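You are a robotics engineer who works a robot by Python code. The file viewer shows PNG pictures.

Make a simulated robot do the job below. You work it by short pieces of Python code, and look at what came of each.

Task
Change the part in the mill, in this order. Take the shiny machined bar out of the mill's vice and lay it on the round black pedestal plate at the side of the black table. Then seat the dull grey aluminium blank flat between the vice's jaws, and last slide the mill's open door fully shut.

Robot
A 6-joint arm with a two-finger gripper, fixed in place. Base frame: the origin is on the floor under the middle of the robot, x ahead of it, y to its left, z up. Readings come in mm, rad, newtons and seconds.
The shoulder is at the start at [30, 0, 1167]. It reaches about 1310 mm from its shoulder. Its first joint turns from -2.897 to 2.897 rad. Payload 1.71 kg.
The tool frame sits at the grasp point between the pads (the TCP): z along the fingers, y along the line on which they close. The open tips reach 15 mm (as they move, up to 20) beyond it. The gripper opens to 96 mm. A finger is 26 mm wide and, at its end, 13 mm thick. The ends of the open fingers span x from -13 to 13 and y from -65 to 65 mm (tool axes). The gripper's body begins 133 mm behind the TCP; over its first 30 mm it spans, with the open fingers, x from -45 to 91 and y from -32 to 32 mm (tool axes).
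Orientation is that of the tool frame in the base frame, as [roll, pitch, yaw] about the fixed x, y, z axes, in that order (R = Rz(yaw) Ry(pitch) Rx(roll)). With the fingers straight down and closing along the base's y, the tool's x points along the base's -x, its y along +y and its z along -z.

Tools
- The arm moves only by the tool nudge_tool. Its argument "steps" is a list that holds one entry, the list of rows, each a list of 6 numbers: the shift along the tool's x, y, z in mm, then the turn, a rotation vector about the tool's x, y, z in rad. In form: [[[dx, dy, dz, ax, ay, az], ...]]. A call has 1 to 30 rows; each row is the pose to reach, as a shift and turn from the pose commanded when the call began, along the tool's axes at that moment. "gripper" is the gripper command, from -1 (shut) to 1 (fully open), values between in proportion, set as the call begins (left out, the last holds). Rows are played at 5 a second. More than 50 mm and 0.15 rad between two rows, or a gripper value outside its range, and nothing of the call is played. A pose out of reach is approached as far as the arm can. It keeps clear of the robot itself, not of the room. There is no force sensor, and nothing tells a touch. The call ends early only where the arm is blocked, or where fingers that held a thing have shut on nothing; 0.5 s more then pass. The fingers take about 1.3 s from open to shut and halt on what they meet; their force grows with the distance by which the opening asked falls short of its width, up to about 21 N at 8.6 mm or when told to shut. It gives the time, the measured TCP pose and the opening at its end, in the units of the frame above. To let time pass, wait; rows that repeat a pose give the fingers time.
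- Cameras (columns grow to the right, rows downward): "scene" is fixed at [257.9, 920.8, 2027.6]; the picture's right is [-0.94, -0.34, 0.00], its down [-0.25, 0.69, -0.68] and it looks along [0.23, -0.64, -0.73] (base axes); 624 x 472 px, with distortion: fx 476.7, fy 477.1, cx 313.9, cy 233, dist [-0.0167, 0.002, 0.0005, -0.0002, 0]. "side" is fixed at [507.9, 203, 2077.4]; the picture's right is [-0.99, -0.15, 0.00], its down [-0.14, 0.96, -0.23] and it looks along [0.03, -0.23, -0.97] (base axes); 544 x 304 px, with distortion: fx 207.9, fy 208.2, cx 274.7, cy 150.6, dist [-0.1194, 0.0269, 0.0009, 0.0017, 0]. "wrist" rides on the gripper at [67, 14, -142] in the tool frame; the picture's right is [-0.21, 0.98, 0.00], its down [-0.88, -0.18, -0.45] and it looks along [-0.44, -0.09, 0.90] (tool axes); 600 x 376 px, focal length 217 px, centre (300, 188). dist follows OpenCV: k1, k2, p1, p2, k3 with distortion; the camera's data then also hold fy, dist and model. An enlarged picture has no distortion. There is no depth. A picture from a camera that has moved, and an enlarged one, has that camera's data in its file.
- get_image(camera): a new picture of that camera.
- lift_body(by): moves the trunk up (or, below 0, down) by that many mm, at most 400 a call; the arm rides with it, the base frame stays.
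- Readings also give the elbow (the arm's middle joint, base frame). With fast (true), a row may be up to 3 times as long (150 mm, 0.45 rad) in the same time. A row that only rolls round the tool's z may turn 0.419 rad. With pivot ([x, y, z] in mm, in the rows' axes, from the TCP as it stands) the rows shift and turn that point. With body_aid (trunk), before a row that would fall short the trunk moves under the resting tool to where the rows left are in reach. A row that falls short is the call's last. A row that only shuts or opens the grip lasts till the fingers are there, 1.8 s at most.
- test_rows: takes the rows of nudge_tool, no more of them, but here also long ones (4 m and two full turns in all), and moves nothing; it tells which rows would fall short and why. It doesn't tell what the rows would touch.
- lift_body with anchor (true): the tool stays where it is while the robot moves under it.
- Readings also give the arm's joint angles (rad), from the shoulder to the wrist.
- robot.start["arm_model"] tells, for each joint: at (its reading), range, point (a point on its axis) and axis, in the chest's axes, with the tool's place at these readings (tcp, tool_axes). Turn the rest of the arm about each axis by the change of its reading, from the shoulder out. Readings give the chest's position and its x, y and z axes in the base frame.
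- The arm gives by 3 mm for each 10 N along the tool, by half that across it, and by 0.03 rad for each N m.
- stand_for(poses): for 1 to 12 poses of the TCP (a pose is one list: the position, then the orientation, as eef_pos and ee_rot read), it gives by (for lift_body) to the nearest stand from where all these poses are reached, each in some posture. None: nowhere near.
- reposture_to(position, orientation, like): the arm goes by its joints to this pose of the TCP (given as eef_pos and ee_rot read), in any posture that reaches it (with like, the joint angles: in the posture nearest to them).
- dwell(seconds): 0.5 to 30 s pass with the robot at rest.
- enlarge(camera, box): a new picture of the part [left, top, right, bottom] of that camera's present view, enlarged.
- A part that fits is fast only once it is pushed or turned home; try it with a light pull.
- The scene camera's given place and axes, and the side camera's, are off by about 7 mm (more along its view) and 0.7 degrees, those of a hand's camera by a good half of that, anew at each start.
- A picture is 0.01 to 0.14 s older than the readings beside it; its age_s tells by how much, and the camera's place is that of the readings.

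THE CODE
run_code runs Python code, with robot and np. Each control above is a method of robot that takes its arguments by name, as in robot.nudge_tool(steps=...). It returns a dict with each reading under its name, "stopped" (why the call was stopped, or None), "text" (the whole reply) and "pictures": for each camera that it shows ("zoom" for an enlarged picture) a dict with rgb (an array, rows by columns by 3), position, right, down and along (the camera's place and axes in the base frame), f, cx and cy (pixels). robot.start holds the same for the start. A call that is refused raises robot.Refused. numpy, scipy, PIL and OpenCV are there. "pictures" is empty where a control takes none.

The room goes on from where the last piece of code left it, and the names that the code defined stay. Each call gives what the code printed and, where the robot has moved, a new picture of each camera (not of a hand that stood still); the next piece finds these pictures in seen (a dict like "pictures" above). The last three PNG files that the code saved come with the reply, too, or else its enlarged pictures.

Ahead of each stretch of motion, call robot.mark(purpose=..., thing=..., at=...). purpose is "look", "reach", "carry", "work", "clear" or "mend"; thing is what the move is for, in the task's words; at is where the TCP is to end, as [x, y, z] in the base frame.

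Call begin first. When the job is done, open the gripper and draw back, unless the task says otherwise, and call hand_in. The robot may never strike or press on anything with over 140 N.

Request:
begin()

```text
The code runs in /workdir/runs/start0.
clock: 0.0
eef_pos: [513.9, 183.0, 1296.5]
ee_rot: [3.14, -0.001, -3.139]
finger_gap: 95.7
joint angles: [-0.377, -0.106, 0.0, 1.805, -0.005, 1.557, 0.377]
elbow: [-18.2, -18.6, 1664.4]
trunk travel left (down, up): [-334.0, 56.0]
chest position: [19.0, -1.2, 1167.5]
chest axes: [[0.9999, 0.0002, -0.0156], [-0.0002, 1.0, 0.0], [0.0156, 0.0, 0.9999]]
at 0 s; pictures: scene, wrist, side
```

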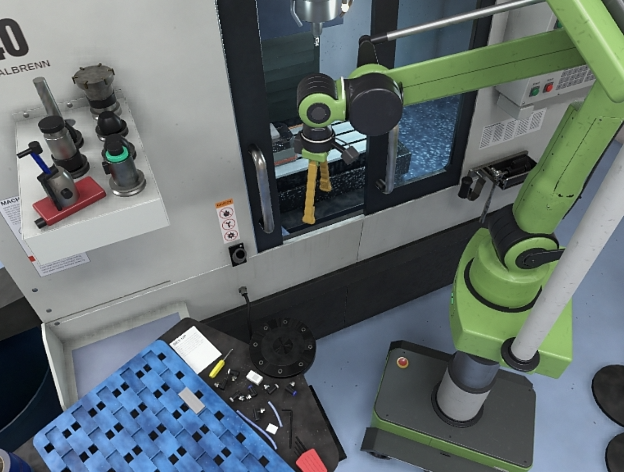

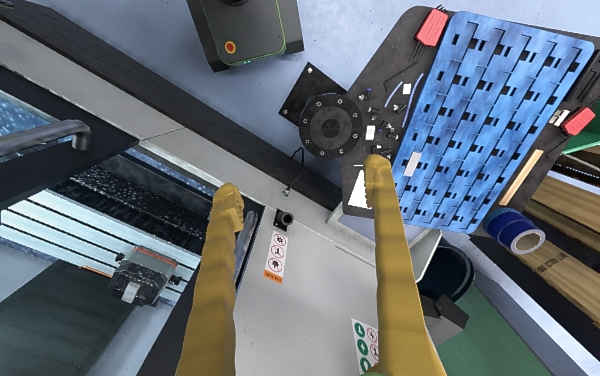

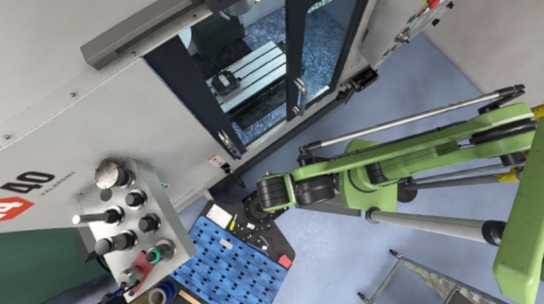

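```python
import json
print(robot.start.keys())
print(robot.start['text'])
print(robot.start['arm_model'])
for k,v in robot.start['pictures'].items():
    print(k, {a:(b if a!='rgb' else b.shape) for a,b in v.items()})
print([m for m in dir(robot) if not m.startswith('_')])
```

```text
dict_keys(['stopped', 'text', 'clock', 'eef_pos', 'ee_rot', 'finger_gap', 'joint angles', 'elbow', 'trunk travel left (down, up)', 'chest position', 'chest axes', 'pictures', 'arm_model'])
clock: 0.0
eef_pos: [513.9, 183.0, 1296.5]
ee_rot: [3.14, -0.001, -3.139]
finger_gap: 95.7
joint angles: [-0.377, -0.106, 0.0, 1.805, -0.005, 1.557, 0.377]
elbow: [-18.2, -18.6, 1664.4]
trunk travel left (down, up): [-334.0, 56.0]
chest position: [19.0, -1.2, 1167.5]
chest axes: [[0.9999, 0.0002, -0.0156], [-0.0002, 1.0, 0.0], [0.0156, 0.0, 0.9999]]
{'at': [-0.37734, -0.10594, 0.0, 1.80467, -0.00471, 1.55701, 0.37699], 'range': [[-2.86234, 2.86234], [-0.90757, 1.46608], [0.0, 0.0], [0.48869, 2.9147], [-2.86234, 2.86234], [-2.00713, 2.00713], [-3.00197, 3.00197]], 'point': [[14.6, 0.0, -177.4], [11.8, 0.0, 0.6], [-5.3, -5.9, 149.3], [-45.0, -19.5, 496.2], [373.3, 145.6, 395.9], [466.3, 182.5, 397.4], [468.2, 182.5, 332.4]], 'axis': [[0.0156, 0.0, -0.9999], [0.0, 0.0, 0.0], [0.0, 0.0, 0.0], [0.0, 0.0, 0.0], [0.9296, 0.3684, 0.0145], [-0.3683, 0.9297, -0.0105], [0.0301, 0.0007, -0.9996]], 'slides': [False, False, False, False, False, False, False], 'tcp': [473.9, 182.6, 145.5], 'tool_axes': [[-0.9996, -0.0003, -0.0301], [-0.0003, 1.0, 0.0007], [0.0301, 0.0007, -0.9996]]}
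scene {'position': array([ 257.9,  920.8, 2027.6]), 'right': array([-0.9387, -0.3447,  0.    ]), 'down': array([-0.2524,  0.6873, -0.6811]), 'along': array([ 0.2348, -0.6393, -0.7322]), 'f': 476.7, 'cx': 313.9, 'cy': 233.0, 'fy': 477.1, 'dist': array([-0.0167,  0.002 ,  0.0005, -0.0002,  0.    ]), 'model': 'radial', 'age_s': 0.122, 'rgb': (472, 624, 3)}
wrist {'position': array([ 447.1,  196.8, 1439.4]), 'right': array([2.045e-01, 9.789e-01, 4.000e-04]), 'down': array([ 0.8771, -0.1834,  0.4438]), 'along': array([ 0.4346, -0.0904, -0.8961]), 'f': 217.1, 'cx': 300.0, 'cy': 188.0, 'age_s': 0.102, 'rgb': (376, 600, 3)}
side {'position': array([ 507.9,  203. , 2077.4]), 'right': array([-0.989 , -0.1476,  0.    ]), 'down': array([-0.1437,  0.9627, -0.2294]), 'along': array([ 0.0339, -0.2269, -0.9733]), 'f': 207.9, 'cx': 274.7, 'cy': 150.6, 'fy': 208.2, 'dist': array([-0.1194,  0.0269,  0.0009,  0.0017,  0.    ]), 'model': 'radial', 'age_s': 0.111, 'rgb': (304, 544, 3)}
['Refused', 'start']
at 0 s; pictures: none, as the robot has not moved
```

```python
from PIL import Image
import cv2
def save(p,name):
    Image.fromarray(p['rgb']).save(name)
def zoom(cam,box,name=None):
    r=robot.enlarge(camera=cam,box=box)
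    p=r['pictures']['zoom']
    if name: save(p,name)
    return p
z1=zoom('wrist',[90,225,210,325],'z1.png')
print({a:(b if a!='rgb' else b.shape) for a,b in z1.items()})
z2=zoom('side',[170,20,330,140],'z2.png')
z3=zoom('scene',[150,300,330,440],'z3.png')
```

```text
{'position': array([ 447.1,  196.8, 1439.4]), 'right': array([2.045e-01, 9.789e-01, 4.000e-04]), 'down': array([ 0.8771, -0.1834,  0.4438]), 'along': array([ 0.4346, -0.0904, -0.8961]), 'f': 816.4, 'cx': 864.0, 'cy': -139.1, 'age_s': 0.102, 'rgb': (376, 600, 3)}
at 0 s; pictures: z1.png, z2.png, z3.png
```

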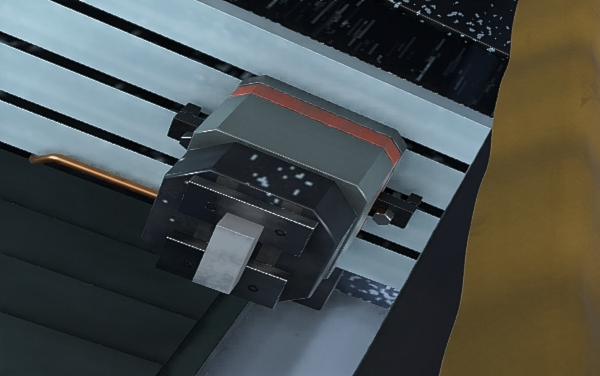

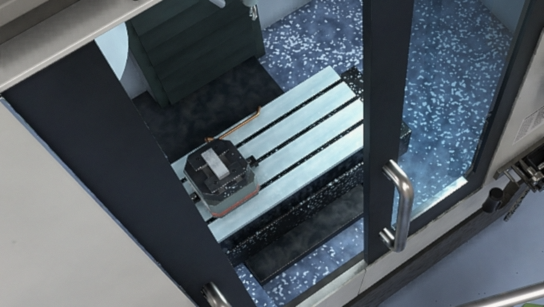

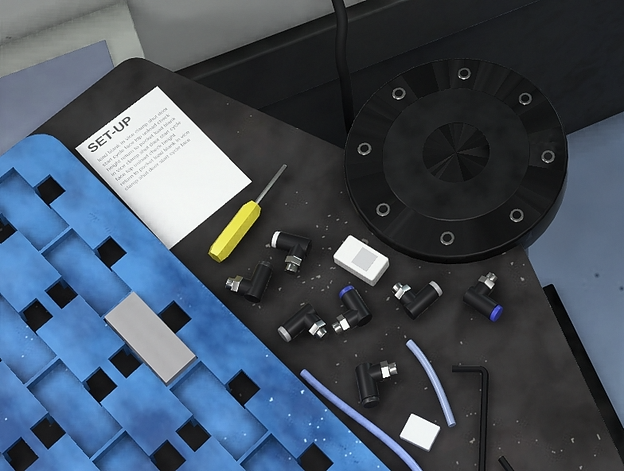

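```python
def ray(p,u,v):
    fx=p['f']; fy=p.get('fy',fx)
    if 'dist' in p and p['dist'] is not None:
        K=np.array([[fx,0,p['cx']],[0,fy,p['cy']],[0,0,1.]])
        x,y=cv2.undistortPoints(np.array([[[u,v]]],float),K,np.array(p['dist'],float))[0,0]
    else:
        x=(u-p['cx'])/fx;y=(v-p['cy'])/fy
    d=x*np.array(p['right'])+y*np.array(p['down'])+np.array(p['along'])
    return np.array(p['position'],float),d/np.linalg.norm(d)
def tri(obs):
    A=np.zeros((3,3));b=np.zeros(3);rs=[]
    for p,u,v in obs:
        o,d=ray(p,u,v);M=np.eye(3)-np.outer(d,d);A+=M;b+=M@o;rs.append((o,d))
    X=np.linalg.solve(A,b)
    return X,[float(np.linalg.norm((X-o)-((X-o)@d)*d)) for o,d in rs]
def atz(p,u,v,z):
    o,d=ray(p,u,v);return o+d*(z-o[2])/d[2]
def proj(p,X):
    X=np.asarray(X,float)-np.array(p['position'])
    c=np.stack([X@np.array(p['right']),X@np.array(p['down']),X@np.array(p['along'])],-1)
    x=c[...,0]/c[...,2];y=c[...,1]/c[...,2]
    if 'dist' in p and p['dist'] is not None:
        k1,k2,p1,p2,k3=p['dist'];r2=x*x+y*y;k=1+k1*r2+k2*r2**2+k3*r2**3
        x,y=x*k+2*p1*x*y+p2*(r2+2*x*x),y*k+p1*(r2+2*y*y)+2*p2*x*y
    return np.stack([p['f']*x+p['cx'],p.get('fy',p['f'])*y+p['cy']],-1)
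np.set_printoptions(precision=3,suppress=True)
zw=zoom('wrist',[100,255,165,315],'z1.png')
zs=zoom('side',[200,60,260,105],'z2.png')
zc=zoom('scene',[230,0,470,260],'z3.png')
```

```text
at 0 s; pictures: z1.png, z2.png, z3.png
```

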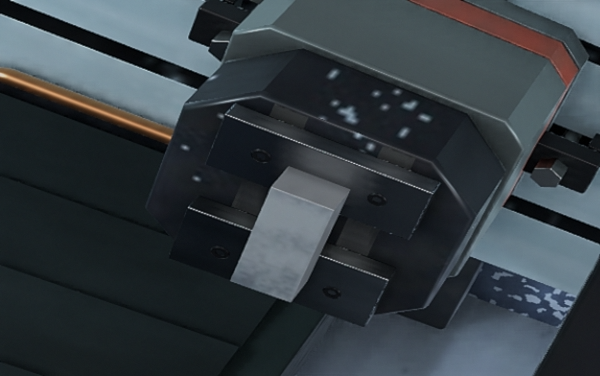

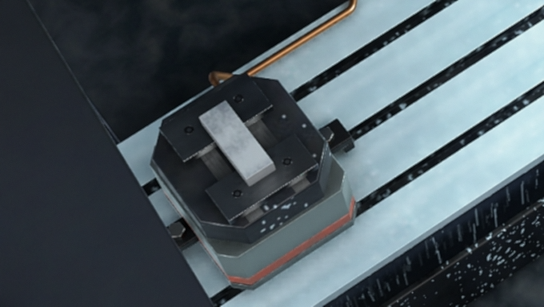

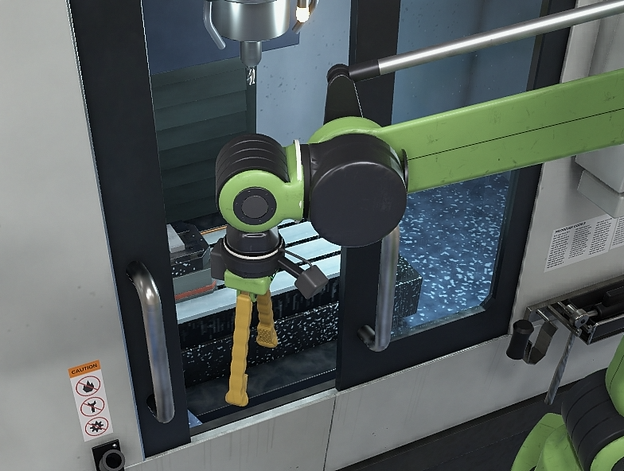

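```python
pairs={'nearL':((270,189),(273,163)),'nearR':((333,211),(245,179)),'farR':((291,302),(199,117)),'farL':((231,280),(226,101)),
'screwNL':((261,156),(287,161)),'screwNR':((377,199),(237,193)),'screwFL':((220,251),(239,99)),'screwFR':((333,291),(189,130))}
P={}
for k,(a,b) in pairs.items():
    X,e=tri([(zw,*a),(zs,*b)]);P[k]=X;print(k,X,np.round(e,1))
print(np.linalg.norm(P['nearL']-P['nearR']),np.linalg.norm(P['nearL']-P['farL']),np.linalg.norm(P['nearR']-P['farR']))
zb1=zoom('scene',[170,380,215,420],'z1.png')
zb2=zoom('wrist',[385,140,440,185],'z2.png')
zb3=zoom('side',[195,220,255,265],'z3.png')
```

```text
nearL [ 874.233 -415.953  989.831] [1.7 1.7]
nearR [ 896.927 -397.762  987.317] [1.2 1.2]
farR [ 952.61  -453.873  987.334] [1.8 1.8]
farL [ 931.291 -473.983  987.41 ] [1.8 1.8]
screwNL [ 866.996 -428.484  974.623] [1.9 1.9]
screwNR [ 906.22  -389.367  974.375] [1.6 1.6]
screwFL [ 924.449 -486.145  974.424] [1.6 1.6]
screwFR [ 964.331 -447.178  973.973] [1.7 1.7]
29.19361888189609 81.4177728263391 79.05032765542335
at 0 s; pictures: z1.png, z2.png, z3.png
```

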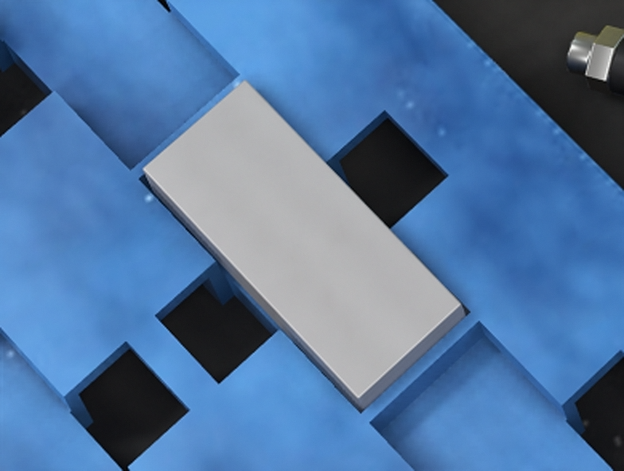

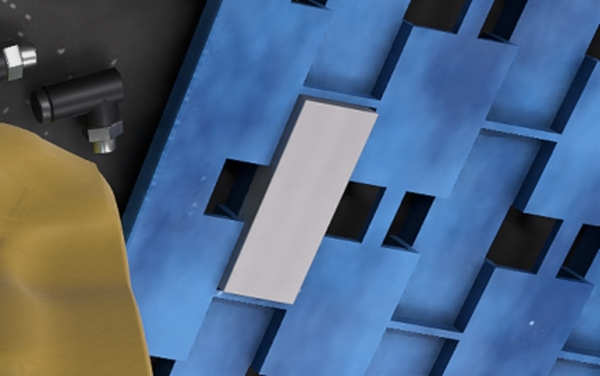

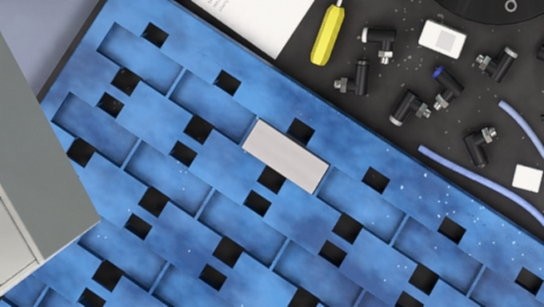

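```python
B={}
for k,(a,b,c) in {'+x-y':((246,81),(225,290),(259,118)),'-x-y':((461,303),(306,99),(328,164)),'-x+y':((360,397),(378,112),(311,193)),'+x+y':((144,170),(294,303),(242,146))}.items():
    X,e=tri([(zb1,*a),(zb2,*b),(zb3,*c)]);B[k]=X;print(k,X,np.round(e,1), tri([(zb1,*a),(zb2,*b)])[0],tri([(zb1,*a),(zb3,*c)])[0])
print(np.mean(list(B.values()),0), B['+x-y']-B['-x-y'],B['+x+y']-B['-x+y'],B['+x+y']-B['+x-y'])
zp1=zoom('scene',[235,305,330,385],'z1.png')
zp2=zoom('wrist',[270,60,390,170],'z2.png')
zp3=zoom('side',[225,175,305,240],'z3.png')
```

```text
+x-y [796.953 484.177 755.251] [2.4 4.3 5.1] [800.935 485.037 752.548] [795.713 484.559 752.149]
-x-y [722.082 514.857 754.719] [1.9 3.8 4.6] [725.267 515.69  752.612] [720.697 515.134 752.547]
-x+y [733.16  542.512 754.73 ] [1.8 3.8 4.5] [736.328 543.359 752.671] [731.746 542.861 752.677]
+x+y [808.299 511.714 755.17 ] [2.5 4.6 5.5] [812.442 512.809 752.559] [807.129 512.097 751.423]
[765.124 513.315 754.968] [ 74.871 -30.68    0.532] [ 75.14  -30.798   0.44 ] [11.346 27.536 -0.081]
at 0 s; pictures: z1.png, z2.png, z3.png
```

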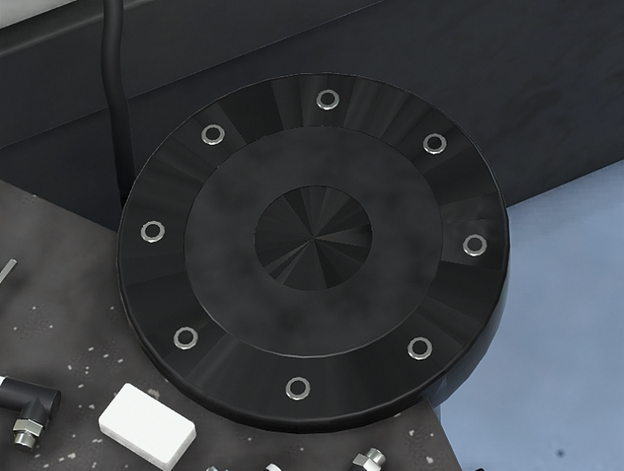

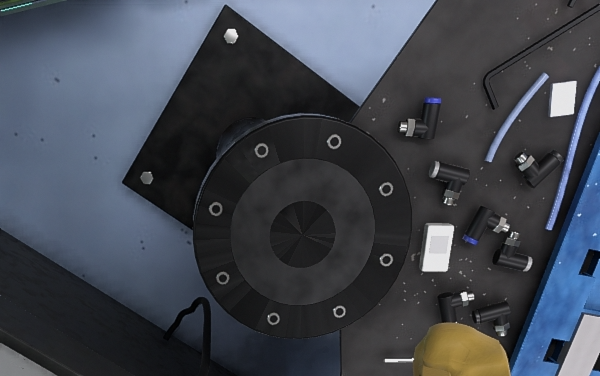

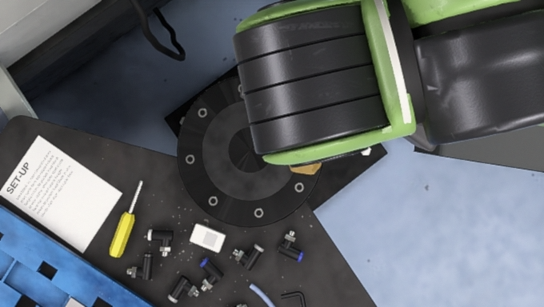

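```python
Xp,e=tri([(zp1,313,238),(zp2,303,234)]);print(Xp,e)
sc=[(328,99), (435,143), (475,244), (420,348), (297,388), (185,338), (152,231), (212,134)]
wr=[(262,150), (334,141), (386,189), (386,260), (339,311), (273,318), (222,278), (215,208)]
PED=[]
for a in sc:
    X=atz(zp1,*a,Xp[2]);q=proj(zp2,X);j=np.argmin([np.linalg.norm(q-w) for w in wr])
    print(tri([(zp1,*a),(zp2,*wr[j])]), proj(zp3,X));PED.append((a,wr[j]))
print(atz(zp1,118,240,Xp[2]),atz(zp1,510,245,Xp[2]))
zd1=zoom('scene',[340,100,460,225],'z1.png')
zd2=zoom('wrist',[0,70,170,215],'z2.png')
zd3=zoom('side',[265,60,345,130],'z3.png')
```

```text
[600.147 264.887 739.207] [0.49032654845482865, 0.49032654845469986]
(array([625.769, 183.53 , 736.366]), [0.6129394043650289, 0.6129394043649199]) [237.014  85.909]
(array([561.371, 189.585, 737.165]), [0.042102564176114306, 0.04210256417621894]) [281.682  96.89 ]
(array([520.43 , 239.769, 739.847]), [0.4403647684213417, 0.440364768421323]) [305.536 137.412]
(array([526.185, 303.085, 738.601]), [0.4557982578029504, 0.4557982578028821]) [294.405 185.139]
(array([575.812, 344.068, 738.509]), [0.690822380397163, 0.690822380397216]) [253.462 211.037]
(array([639.706, 338.166, 737.887]), [1.1012183428464641, 1.1012183428464344]) [207.839 199.5  ]
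(array([680.472, 288.866, 737.523]), [0.6989061443691789, 0.698906144368926]) [184.429 157.449]
(array([674.953, 224.913, 736.626]), [0.3420782466425992, 0.3420782466425833]) [196.593 110.698]
[693.413 300.567 739.207] [503.03  233.721 739.207]
at 0 s; pictures: z1.png, z2.png, z3.png
```

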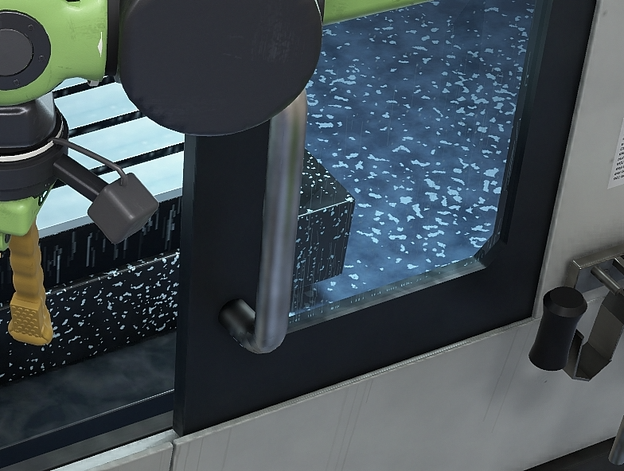

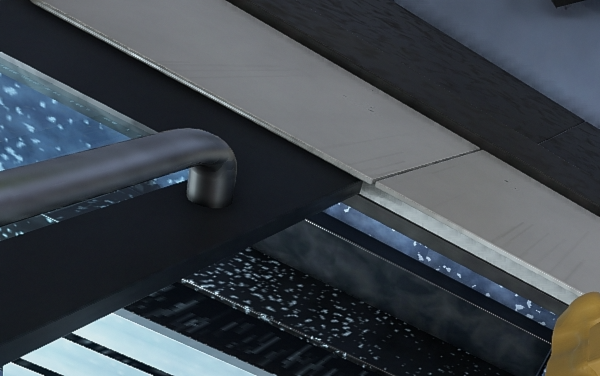

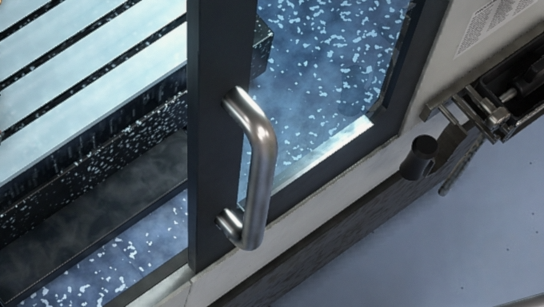

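```python
zh1=zoom('scene',[205,130,345,275],'z1.png')
zh2=zoom('wrist',[180,170,320,310],'z2.png')
zh3=zoom('side',[195,110,275,180],'z3.png')
```

```text
at 0 s; pictures: z1.png, z2.png, z3.png
```

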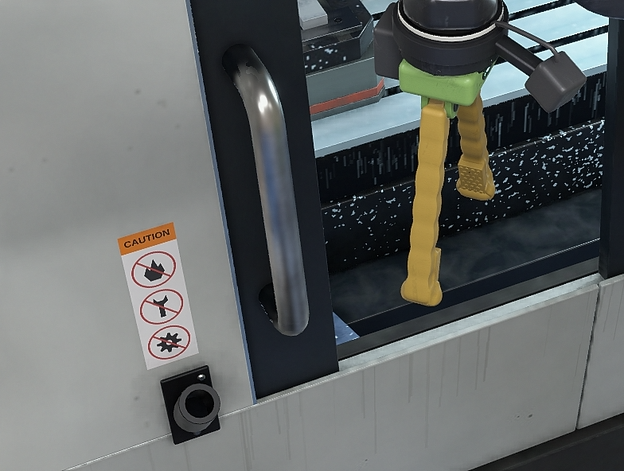

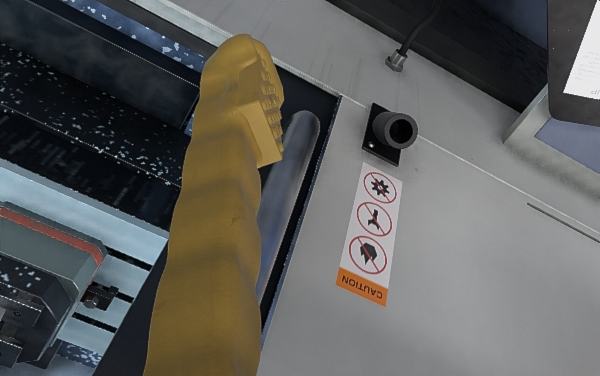

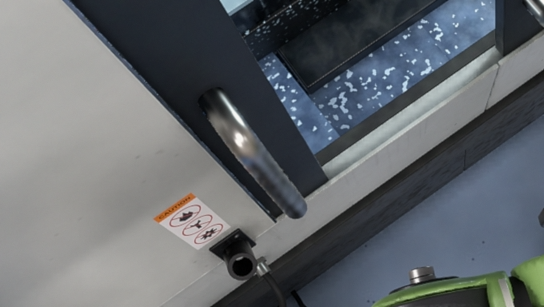

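```python
F={'stTL':[(zh1,118,238),(zh2,386,306),(zh3,153,218)],
'stTR':[(zh1,173,222),(zh2,336,284),(zh3,190,193)],
'stBR':[(zh1,198,354),(zh2,363,163),(zh3,230,226)],
'stBL':[(zh1,147,369),(zh2,403,180),(zh3,197,250)],
'openLL':[(zh1,255,403),(zh2,341,95),(zh3,276,222)],
'doorBR':[(zh1,339,371),(zh3,329,180)],
'seamT':[(zh1,599,284),(zh3,499,64),(zd2,373,183)],
'seamB':[(zh1,577,428),(zh3,486,109),(zd2,482,149)],
'hTopMount':[(zh1,237,62),(zh3,212,100)],
'hBot':[(zh1,293,322),(zh3,296,208),(zh2,305,123)],
'h2BotMount':[(zd1,235,316),(zd2,208,195),(zd3,224,220)],
'h2Bot':[(zd1,266,338),(zd2,212,150),(zd3,249,240)],
}
U=np.array([1,1,0])/2**.5   # along the front, toward the open door's side
N=np.array([1,-1,0])/2**.5  # into the machine
Z=np.array([0,0,1.])
def mf(X): return np.array([X@U,X@N,X[2]])
for k,o in F.items():
    X,e=tri(o);print(k,X,np.round(e,1),mf(X))
for k in P: print(k,mf(P[k]))
print(mf(Xp), mf(np.array([513.9,183,1296.5])))
za=zoom('scene',[200,0,440,130],'z1.png')
zb=zoom('side',[60,0,320,140],'z2.png')
zcc=zoom('scene',[0,40,220,280],'z3.png')
```

```text
stTL [ 876.696   63.757 1063.549] [4.4 2.7 4.5] [ 665.001  574.835 1063.549]
stTR [ 839.846   27.765 1064.047] [4.2 3.3 3.8] [ 613.493  574.228 1064.047]
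stBR [831.986  35.991 898.227] [4.4 4.8 5. ] [613.752 562.854 898.227]
stBL [867.831  74.012 898.824] [3.9 2.5 4.1] [665.983 561.314 898.824]
openLL [791.891   7.188 806.181] [4.1 3.4 4.8] [565.034 554.869 806.181]
doorBR [727.217 -65.075 802.102] [4.5 4.5] [468.205 560.235 802.102]
seamT [ 505.22  -277.584  811.838] [3.6 5.  2.9] [160.963 553.526 811.838]
seamB [ 516.456 -292.024  538.687] [3.  6.3 3.6] [158.698 571.682 538.687]
hTopMount [ 794.984  -46.47  1200.673] [5. 5.] [ 529.279  594.998 1200.673]
hBot [738.327   6.837 948.048] [4.3 4.4 3.8] [526.911 517.241 948.048]
h2BotMount [ 471.912 -324.519  944.651] [3.5 3.8 3.6] [104.222 563.162 944.651]
h2Bot [ 436.264 -297.784  947.53 ] [1.9 4.2 6.1] [ 97.92 519.05 947.53]
nearL [324.053 912.299 989.831]
nearR [352.963 915.483 987.317]
farR [352.66  994.533 987.334]
farL [323.366 993.678 987.41 ]
screwNL [310.075 916.042 974.623]
screwNR [365.47  916.119 974.375]
screwFL [309.927 997.44  974.424]
screwFR [365.682 998.087 973.973]
[611.671 237.065 739.207] [ 492.783  233.982 1296.5  ]
at 0 s; pictures: z1.png, z2.png, z3.png
```

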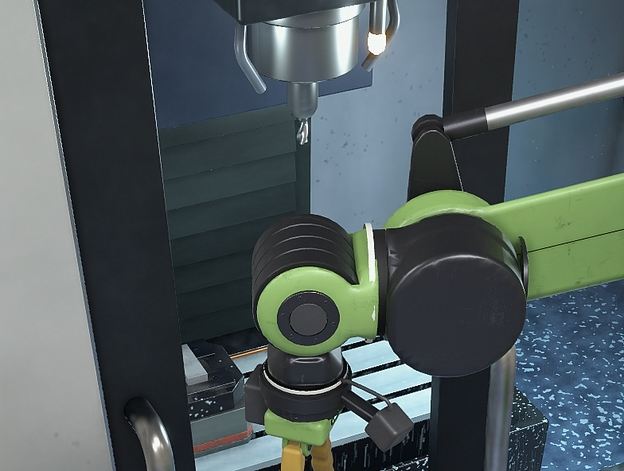

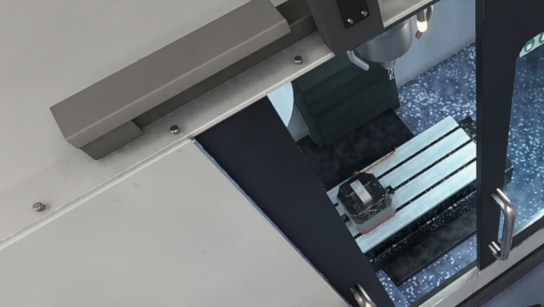

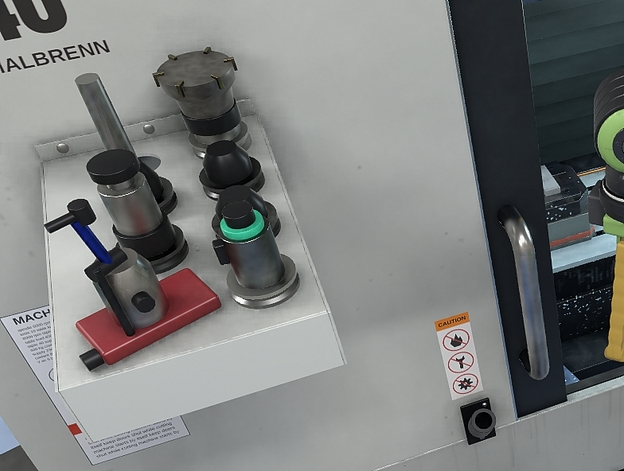

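```python
X,e=tri([(za,303,144),(zb,392,78)]);print('tool tip',X,e,mf(X))
am=robot.start['arm_model']
C0=np.array(robot.start['chest position']);CA=np.array(robot.start['chest axes'])
pts=[C0+np.array(p)@CA for p in am['point']]+[C0+np.array(am['tcp'])@CA]
print(np.array(pts))
def draw(p,pts,name,lines=True,col=(255,0,0),scale=1):
    im=p['rgb'].copy()
    if scale!=1: im=cv2.resize(im,None,fx=scale,fy=scale,interpolation=cv2.INTER_CUBIC)
    q=[proj(p,x)*scale for x in pts]
    for i,a in enumerate(q):
        cv2.circle(im,(int(round(a[0])),int(round(a[1]))),3,col,1)
        if lines and i: cv2.line(im,tuple(int(round(t)) for t in q[i-1]),tuple(int(round(t)) for t in a),col,1)
    Image.fromarray(im).save(name)
ar1=zoom('side',[240,100,420,240])
ar2=zoom('side',[370,60,544,240])
ar3=zoom('scene',[280,0,624,240])
draw(ar1,pts,'z1.png',scale=2);draw(ar2,pts,'z2.png',scale=2);draw(ar3,pts,'z3.png',scale=2)
```

```text
tool tip [ 812.199 -633.984 1236.494] [6.018598118556959, 6.018598118556959] [ 126.017 1022.606 1236.494]
[[  30.831   -1.197  989.89 ]
 [  30.808   -1.198 1167.916]
 [  16.031   -7.101 1316.868]
 [ -18.251  -20.709 1664.352]
 [ 398.41   144.475 1557.537]
 [ 491.416  181.393 1557.586]
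 [ 492.302  181.394 1492.563]
 [ 495.086  181.495 1305.593]]
at 0 s; pictures: z1.png, z2.png, z3.png
```

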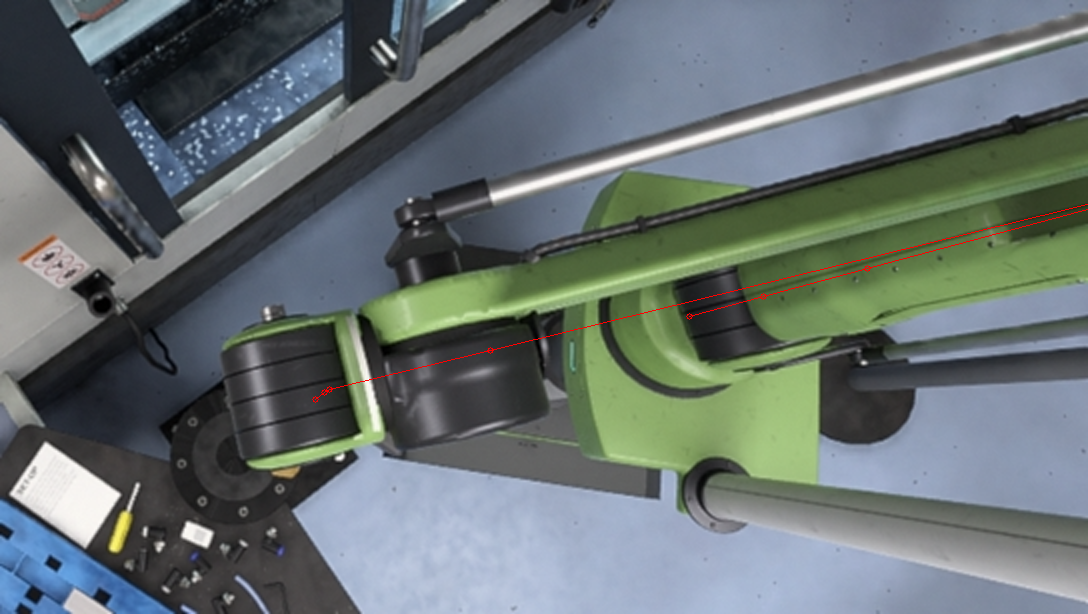

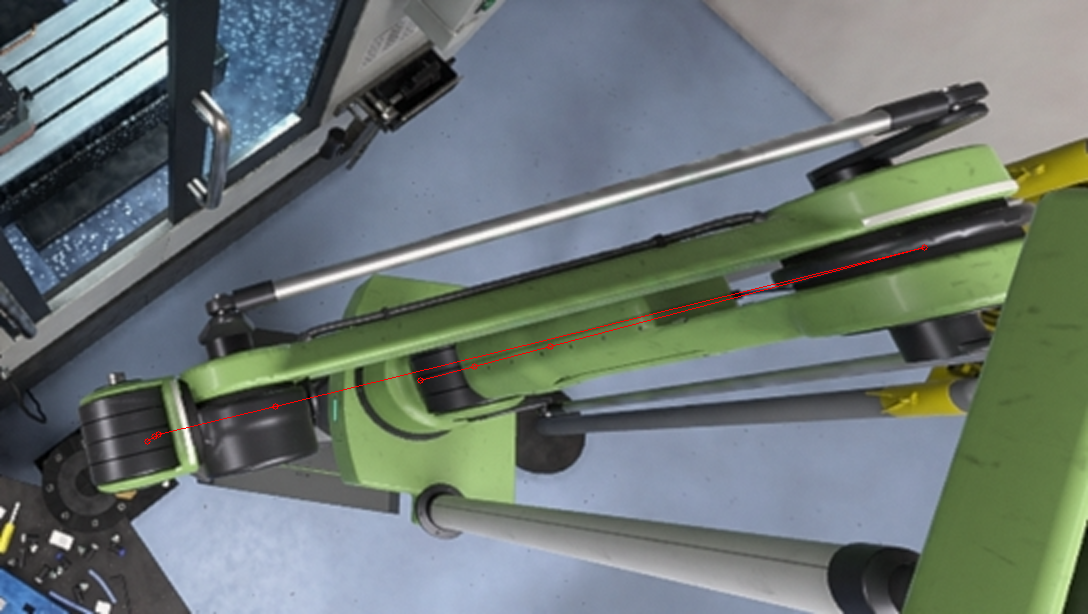

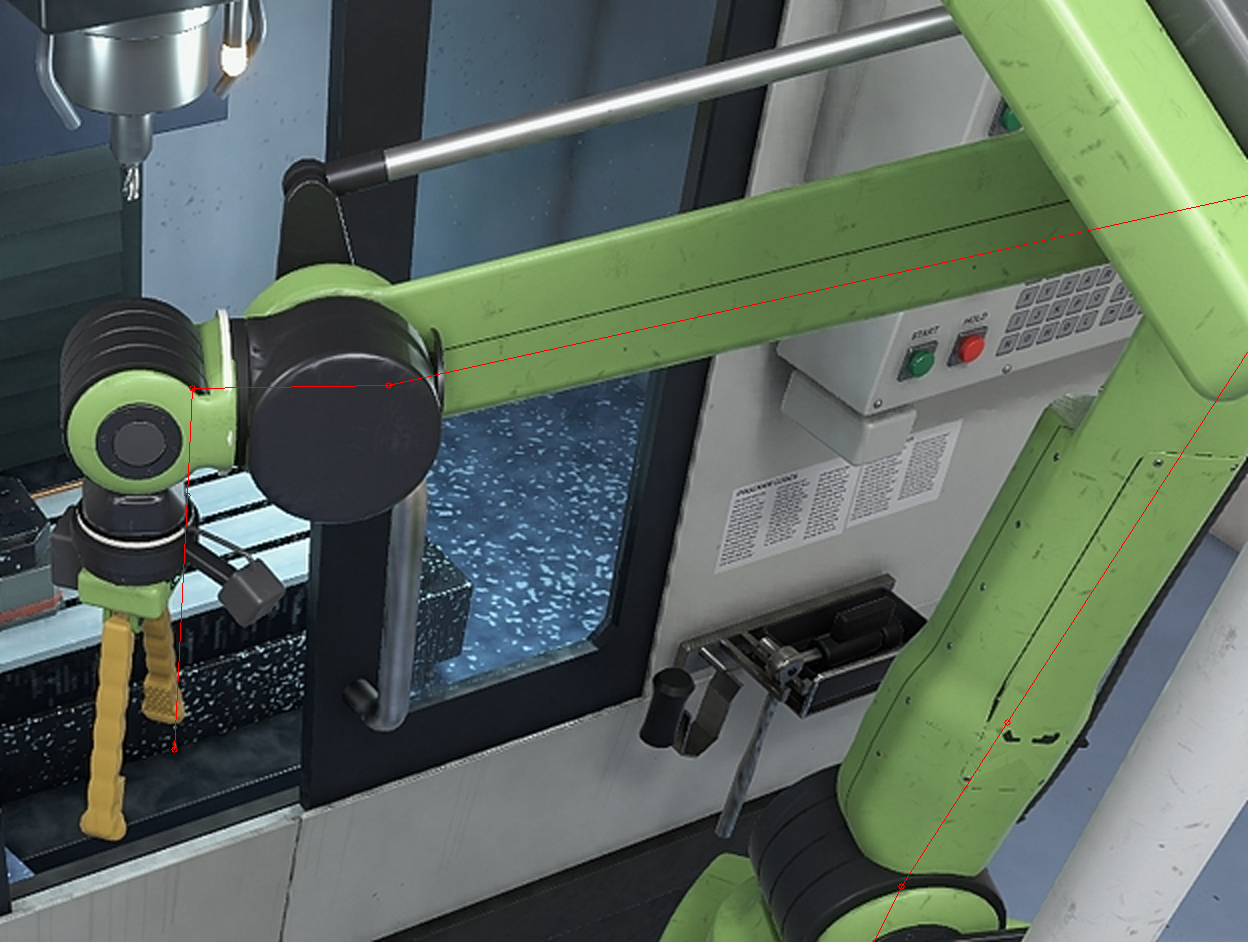

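```python
h=0.37734;er=np.array([np.cos(h),np.sin(h),0]);el=np.array([-np.sin(h),np.cos(h),0])
TCP0=np.array(robot.start['eef_pos'])
def armf(X): d=X-TCP0;return np.array([d@er,d@el,d[2]])
X,e=tri([(ar1,413/2,212/2),(ar3,305/2,178/2)]);print('rod end',X,e,armf(X))
g1=zoom('scene',[285,120,365,230],'z1.png')
g2=zoom('side',[250,135,350,220],'z2.png')
g3=zoom('scene',[290,25,420,150],'z3.png')
print(proj(g1,TCP0),proj(g1,TCP0+[0,55,-15]),proj(g1,TCP0+[0,-55,-15]))
print(proj(g2,TCP0+[0,0,252]),proj(g3,TCP0+[0,0,252]))
```

```text
rod end [ 463.403   84.967 1629.295] [1.6370092033027261, 1.6370092033028933] [-83.065 -72.53  332.795]
[291.078 342.761] [254.629 433.382] [324.695 298.074]
[175.491 198.762] [185.459 285.572]
at 0 s; pictures: z1.png, z2.png, z3.png
```

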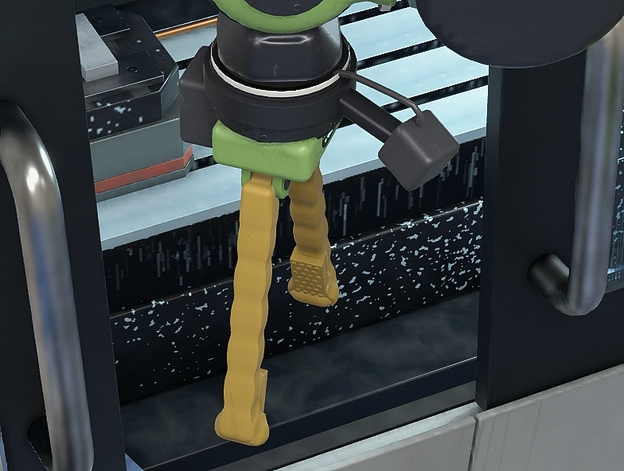

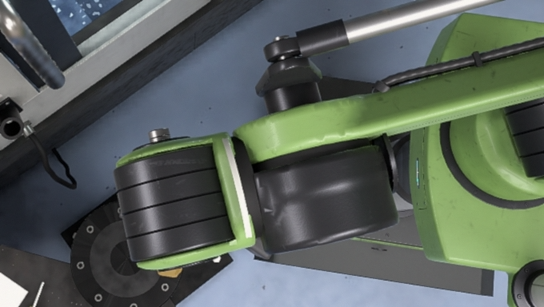

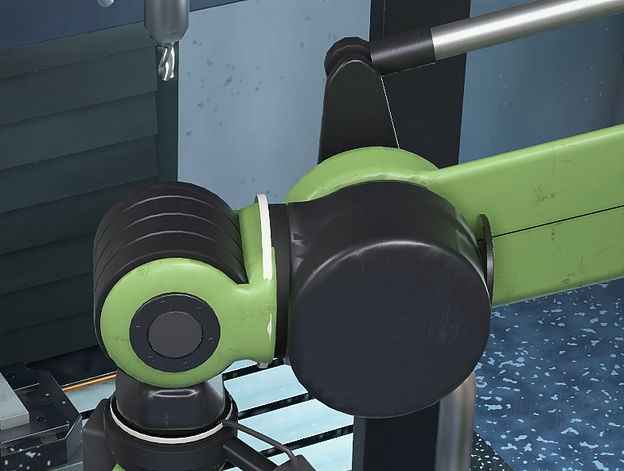

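```python
def enh(p,name,g=0.6,scale=2):
    im=(255*(p['rgb']/255.)**g).astype(np.uint8)
    im=cv2.resize(im,None,fx=scale,fy=scale,interpolation=cv2.INTER_CUBIC)
    Image.fromarray(im).save(name)
v1=zoom('scene',[262,115,302,160]);enh(v1,'z1.png')
enh(zw,'z2.png')
v3=zoom('side',[211,70,239,94]);enh(v3,'z3.png')
X=atz(ar2,970/2,95/2,1664+80);print(armf(X))
```

```text
[-535.804  -71.453  447.5  ]
at 0 s; pictures: z1.png, z2.png, z3.png
```

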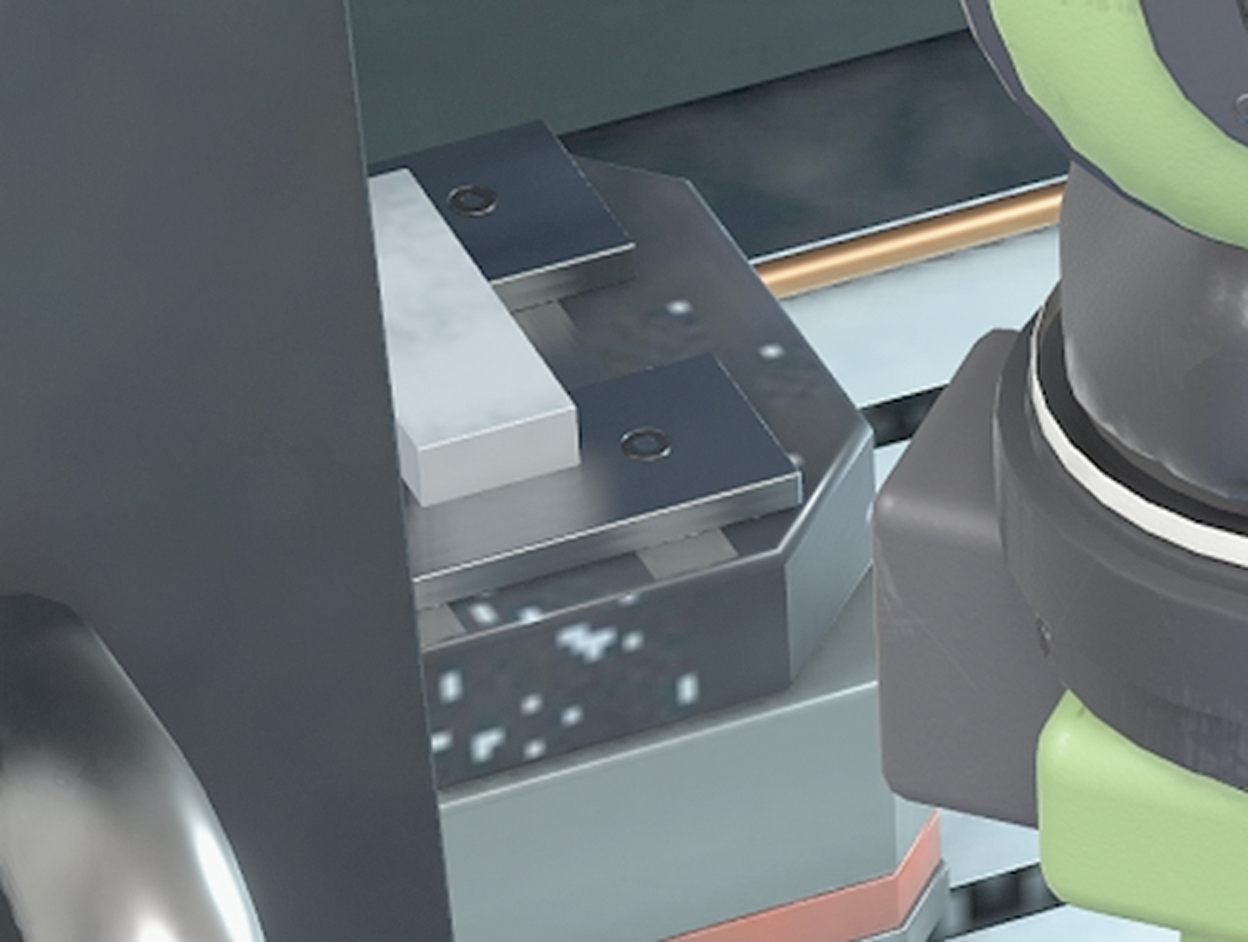

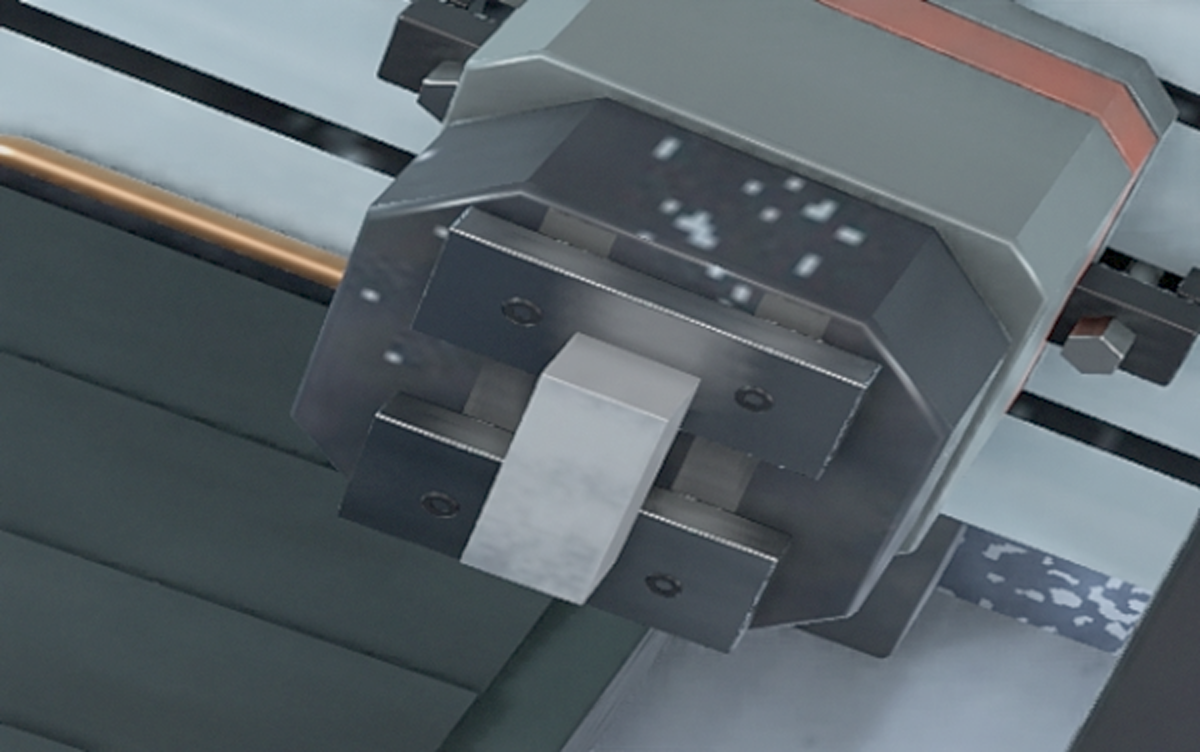

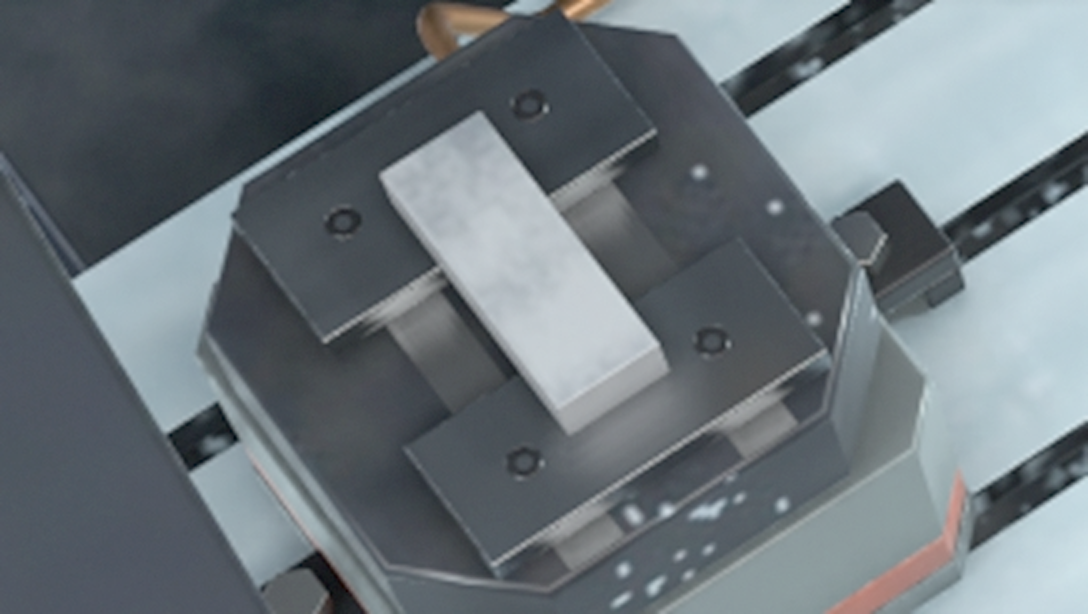

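```python
from scipy.spatial.transform import Rotation as Rot
from scipy.optimize import least_squares
OBS={}
def camname(p):
    pos=np.array(p['position'])
    if np.linalg.norm(pos-[257.9,920.8,2027.6])<30: return 'scene'
    if np.linalg.norm(pos-[507.9,203,2077.4])<30: return 'side'
    return 'wrist'
def add(k,p,u,v,s=1.,sig=1.):
    OBS.setdefault(k,[]).append((p,u/s,v/s,sig))
for k,a in dict(bNL=(574,405),bNR=(418,448),bFL=(409,167),bbNL=(579,463),bbNR=(422,506),sNL=(646,443),sFL=(472,200),njFL=(800,470),njBL=(716,353),njFLb=(801,502),fjFL=(634,243),fjBL=(541,119)).items(): add(k,v1,*a,2,1.5)
for k,a in dict(bNL=(541,375),bNR=(666,421),bFR=(583,605),bFL=(461,562),bbNL=(578,333),bbNR=(700,378),sNL=(521,312),sNR=(754,398),sFL=(440,503),sFR=(663,583),njFL=(451,229),njFR=(866,386),njBL=(413,329),njBR=(819,478),fjFL=(376,414),fjFR=(777,560),fjBL=(338,514),fjBR=(729,652),njFLb=(471,206)).items(): add(k,zw,*a,2)
for k,a in dict(bNL=(659,342),bNR=(556,408),bFR=(380,174),bFL=(481,111),bbNL=(669,370),bbNR=(568,434),sNL=(711,341),sNR=(524,462),sFL=(529,104),sFR=(343,221),njFL=(826,350),njFR=(494,565),njBL=(739,236),njBR=(404,448),fjFL=(655,129),fjFR=(324,339),fjBR=(233,216)).items(): add(k,v3,*a,2,1.5)
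for k,(a,b,c) in {'+x-y':((246,81),(225,290),(259,118)),'-x-y':((461,303),(306,99),(328,164)),'-x+y':((360,397),(378,112),(311,193)),'+x+y':((144,170),(294,303),(242,146))}.items():
    add(k,zb1,*a,1,2);add(k,zb2,*b,1,1.5);add(k,zb3,*c,1,1.5)
for i,(a,b) in enumerate(PED): add('ped%d'%i,zp1,*a);add('ped%d'%i,zp2,*b)
add('pedc',zp1,313,238);add('pedc',zp2,303,234)
for i,a in {3:(299,187),4:(258,213),5:(213,201),6:(190,159),7:(202,113)}.items(): add('ped%d'%i,zp3,*a)
for k in ['stTL','stTR','stBR','stBL','openLL','doorBR','seamT','seamB']:
    for p,u,v in F[k]: add(k,p,u,v,1,1.5)
CORR={'scene':np.zeros(6),'side':np.zeros(6),'wrist':np.zeros(6)}
def cor(p,c=None):
    if c is None: c=CORR[camname(p)]
    M=np.stack([p['right'],p['down'],p['along']],1)
    M2=M@Rot.from_rotvec(c[3:]).as_matrix()
    q=dict(p);q['position']=np.array(p['position'])+M@c[:3];q['right'],q['down'],q['along']=M2.T
    return q
KNOWN=[] # (pic,u,v,sig,X)
KNOWN+= [(g1,243,437,8,TCP0+[0,57,-14]),(g1,314,298,8,TCP0+[0,-57,-14])]
PT={}
def BA(verbose=True):
    keys=[k for k in OBS if len(OBS[k])>=2]
    X0=[tri([(cor(p),u,v) for p,u,v,s in OBS[k]])[0] for k in keys]
    names=['scene','side','wrist']
    sg={'scene':np.array([4,4,7,.007,.007,.007]),'side':np.array([4,4,7,.007,.007,.007]),'wrist':np.array([2.3,2.3,4,.004,.004,.004])}
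    def res(x):
        c={n:x[6*i:6*i+6] for i,n in enumerate(names)};X=x[18:].reshape(-1,3);r=[];cache={}
        def cc(p):
            if id(p) not in cache: cache[id(p)]=cor(p,c[camname(p)])
            return cache[id(p)]
        for k,Xi in zip(keys,X):
            for p,u,v,s in OBS[k]: r+=list((proj(cc(p),Xi)-[u,v])/s)
        for p,u,v,s,Xi in KNOWN: r+=list((proj(cc(p),Xi)-[u,v])/s)
        for n in names: r+=list(c[n]/sg[n])
        return np.array(r)
    x0=np.concatenate([CORR[n] for n in names]+X0)
    s=least_squares(res,x0,x_scale='jac',loss='soft_l1',f_scale=2)
    for i,n in enumerate(names): CORR[n]=s.x[6*i:6*i+6]
    cov=np.linalg.pinv(s.jac.T@s.jac);sd=np.sqrt(np.diag(cov))
    for j,(k,Xi) in enumerate(zip(keys,s.x[18:].reshape(-1,3))):
        PT[k]=Xi
        if verbose: print(k,np.round(Xi,1),np.round(mf(Xi),1),np.round(sd[18+3*j:21+3*j],1),[round(float(np.linalg.norm(proj(cor(p),Xi)-[u,v])),1) for p,u,v,_ in OBS[k]])
    print({n:np.round(c,4).tolist() for n,c in CORR.items()},s.cost)
BA()
```

```text
bNL [ 884.2 -431.3  976.3] [320.2 930.2 976.3] [4.8 6.5 6.1] [0.7, 0.2, 0.7]
bNR [ 905.4 -410.1  976.1] [350.2 930.2 976.1] [4.9 6.3 6.1] [0.5, 0.5, 0.7]
bFL [ 941.3 -488.3  976.7] [ 320.3 1010.9  976.7] [5.2 7.  6.3] [0.6, 0.4, 0.3]
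bbNL [ 884.  -430.9  964.1] [320.4 929.8 964.1] [4.8 6.5 6.2] [0.3, 0.2, 0.3]
bbNR [ 905.7 -410.5  963.3] [350.2 930.6 963.3] [4.9 6.3 6.2] [0.5, 0.4, 0.5]
sNL [ 875.  -441.   963.8] [306.9 930.6 963.8] [4.8 6.6 6.2] [0.4, 0.4, 0.5]
sFL [ 934.8 -501.2  962.9] [ 306.6 1015.4  962.9] [5.3 7.2 6.5] [0.5, 0.5, 0.7]
njFL [ 846.1 -442.6  963.6] [285.3 911.3 963.6] [4.6 6.6 6.2] [0.5, 0.3, 0.2]
njBL [ 874.  -470.2  964.1] [285.5 950.5 964.1] [4.8 6.8 6.3] [1.5, 1.1, 1.1]
njFLb [ 846.6 -443.8  955.8] [284.8 912.4 955.8] [5.1 7.8 7. ] [0.2, 0.1]
fjFL [ 901.5 -498.7  962.7] [284.8 990.1 962.7] [5.  7.1 6.4] [0.3, 0.1, 0.3]
fjBL [ 933.5 -530.4  962.3] [ 285.  1035.2  962.3] [5.6 8.1 6.8] [0.2, 0.1]
bFR [ 963.  -467.3  976.2] [ 350.5 1011.4  976.2] [5.4 6.9 6.3] [0.2, 0.4]
sNR [ 915.  -401.1  963.2] [363.4 930.7 963.2] [5.  6.3 6.2] [0.2, 0.4]
sFR [ 974.7 -461.3  962.6] [ 363.  1015.4  962.6] [5.5 6.9 6.5] [0.3, 0.6]
njFR [ 917.1 -372.   962.7] [385.4 911.5 962.7] [4.9 6.1 6.2] [0.2, 0.5]
njBR [ 946.  -400.9  962.5] [385.5 952.4 962.5] [5.2 6.3 6.3] [0.1, 0.2]
fjFR [ 972.7 -427.8  962.3] [385.3 990.3 962.3] [5.4 6.6 6.4] [0.1, 0.2]
fjBR [1002.8 -458.   963.1] [ 385.2 1033.   963.1] [5.7 6.9 6.5] [0.1, 0.2]
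+x-y [796.5 481.3 756.2] [903.5 222.9 756.2] [4.1 3.3 6.6] [0.5, 0.6, 0.8]
-x-y [721.5 511.9 756.1] [872.1 148.2 756.1] [3.8 3.3 6.5] [0.2, 0.3, 0.8]
-x+y [732.6 539.4 756. ] [899.4 136.6 756. ] [3.9 3.4 6.5] [0.1, 0.1, 0.5]
+x+y [808.  508.8 756. ] [931.1 211.6 756. ] [4.2 3.4 6.6] [0.7, 1.0, 1.2]
ped0 [621.2 182.8 743.3] [568.5 309.9 743.3] [3.4 3.3 6.7] [0.0, 0.1]
ped1 [557.6 188.9 743.8] [527.9 260.7 743.8] [3.2 3.2 6.6] [0.3, 0.5]
ped2 [517.1 238.5 745.7] [534.3 196.9 745.7] [3.1 3.1 6.5] [0.1, 0.2]
ped3 [523.  301.3 744. ] [582.9 156.8 744. ] [3.1 3.  6.5] [0.0, 0.1, 0.2]
ped4 [572.3 342.  744. ] [646.5 162.9 744. ] [3.2 3.  6.5] [0.1, 0.3, 0.6]
ped5 [635.5 336.  743.6] [687.  211.7 743.6] [3.4 3.1 6.5] [0.1, 0.5, 0.6]
ped6 [675.8 287.2 743.9] [680.9 274.8 743.9] [3.6 3.1 6.6] [0.3, 0.5, 0.5]
ped7 [670.1 224.2 744.3] [632.3 315.3 744.3] [3.5 3.2 6.6] [0.4, 0.9, 0.8]
pedc [596.3 263.3 745.2] [607.8 235.4 745.2] [3.3 3.1 6.6] [0.1, 0.2]
stTL [ 877.7   60.4 1061.9] [ 663.3  577.9 1061.9] [4.2 3.4 5. ] [0.7, 1.0, 0.5]
stTR [ 841.    24.  1061.9] [ 611.6  577.7 1061.9] [4.1 3.5 5. ] [0.4, 0.3, 0.5]
stBR [833.1  32.  895.4] [611.7 566.4 895.4] [4.3 3.9 6.5] [0.9, 1.2, 0.2]
stBL [868.5  70.5 897.6] [664.  564.2 897.6] [4.5 3.7 6.5] [1.0, 1.6, 0.7]
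openLL [792.8   3.1 803.4] [562.8 558.5 803.4] [4.3 4.2 7.4] [0.3, 0.4, 0.2]
doorBR [729.1 -70.6 800.2] [465.6 565.5 800.2] [4.1 5.  7.9] [0.3, 0.4]
seamT [ 505.4 -286.4  803.6] [154.8 559.9 803.6] [3.4 6.5 8.2] [0.1, 0.2, 0.2]
seamB [ 516.6 -299.3  531.7] [153.7 576.9 531.7] [ 4.1  7.4 11.4] [0.5, 0.8, 1.2]
{'scene': [1.5291, -1.1803, 2.7052, 0.0007, 0.0019, 0.0033], 'side': [1.3, -2.7243, -3.1215, 0.0014, -0.0041, -0.0007], 'wrist': [1.0022, -1.0174, 0.7118, 0.0029, -0.0032, -0.0011]} 10.76856015373037
at 0 s; pictures: none, as the robot has not moved
```

```python
enh(zb1,'z1.png',0.8);enh(zb2,'z2.png',0.8)
zb4=zoom('side',[210,232,245,256]);enh(zb4,'z3.png',0.8)
```

```text
at 0 s; pictures: z1.png, z2.png, z3.png
```

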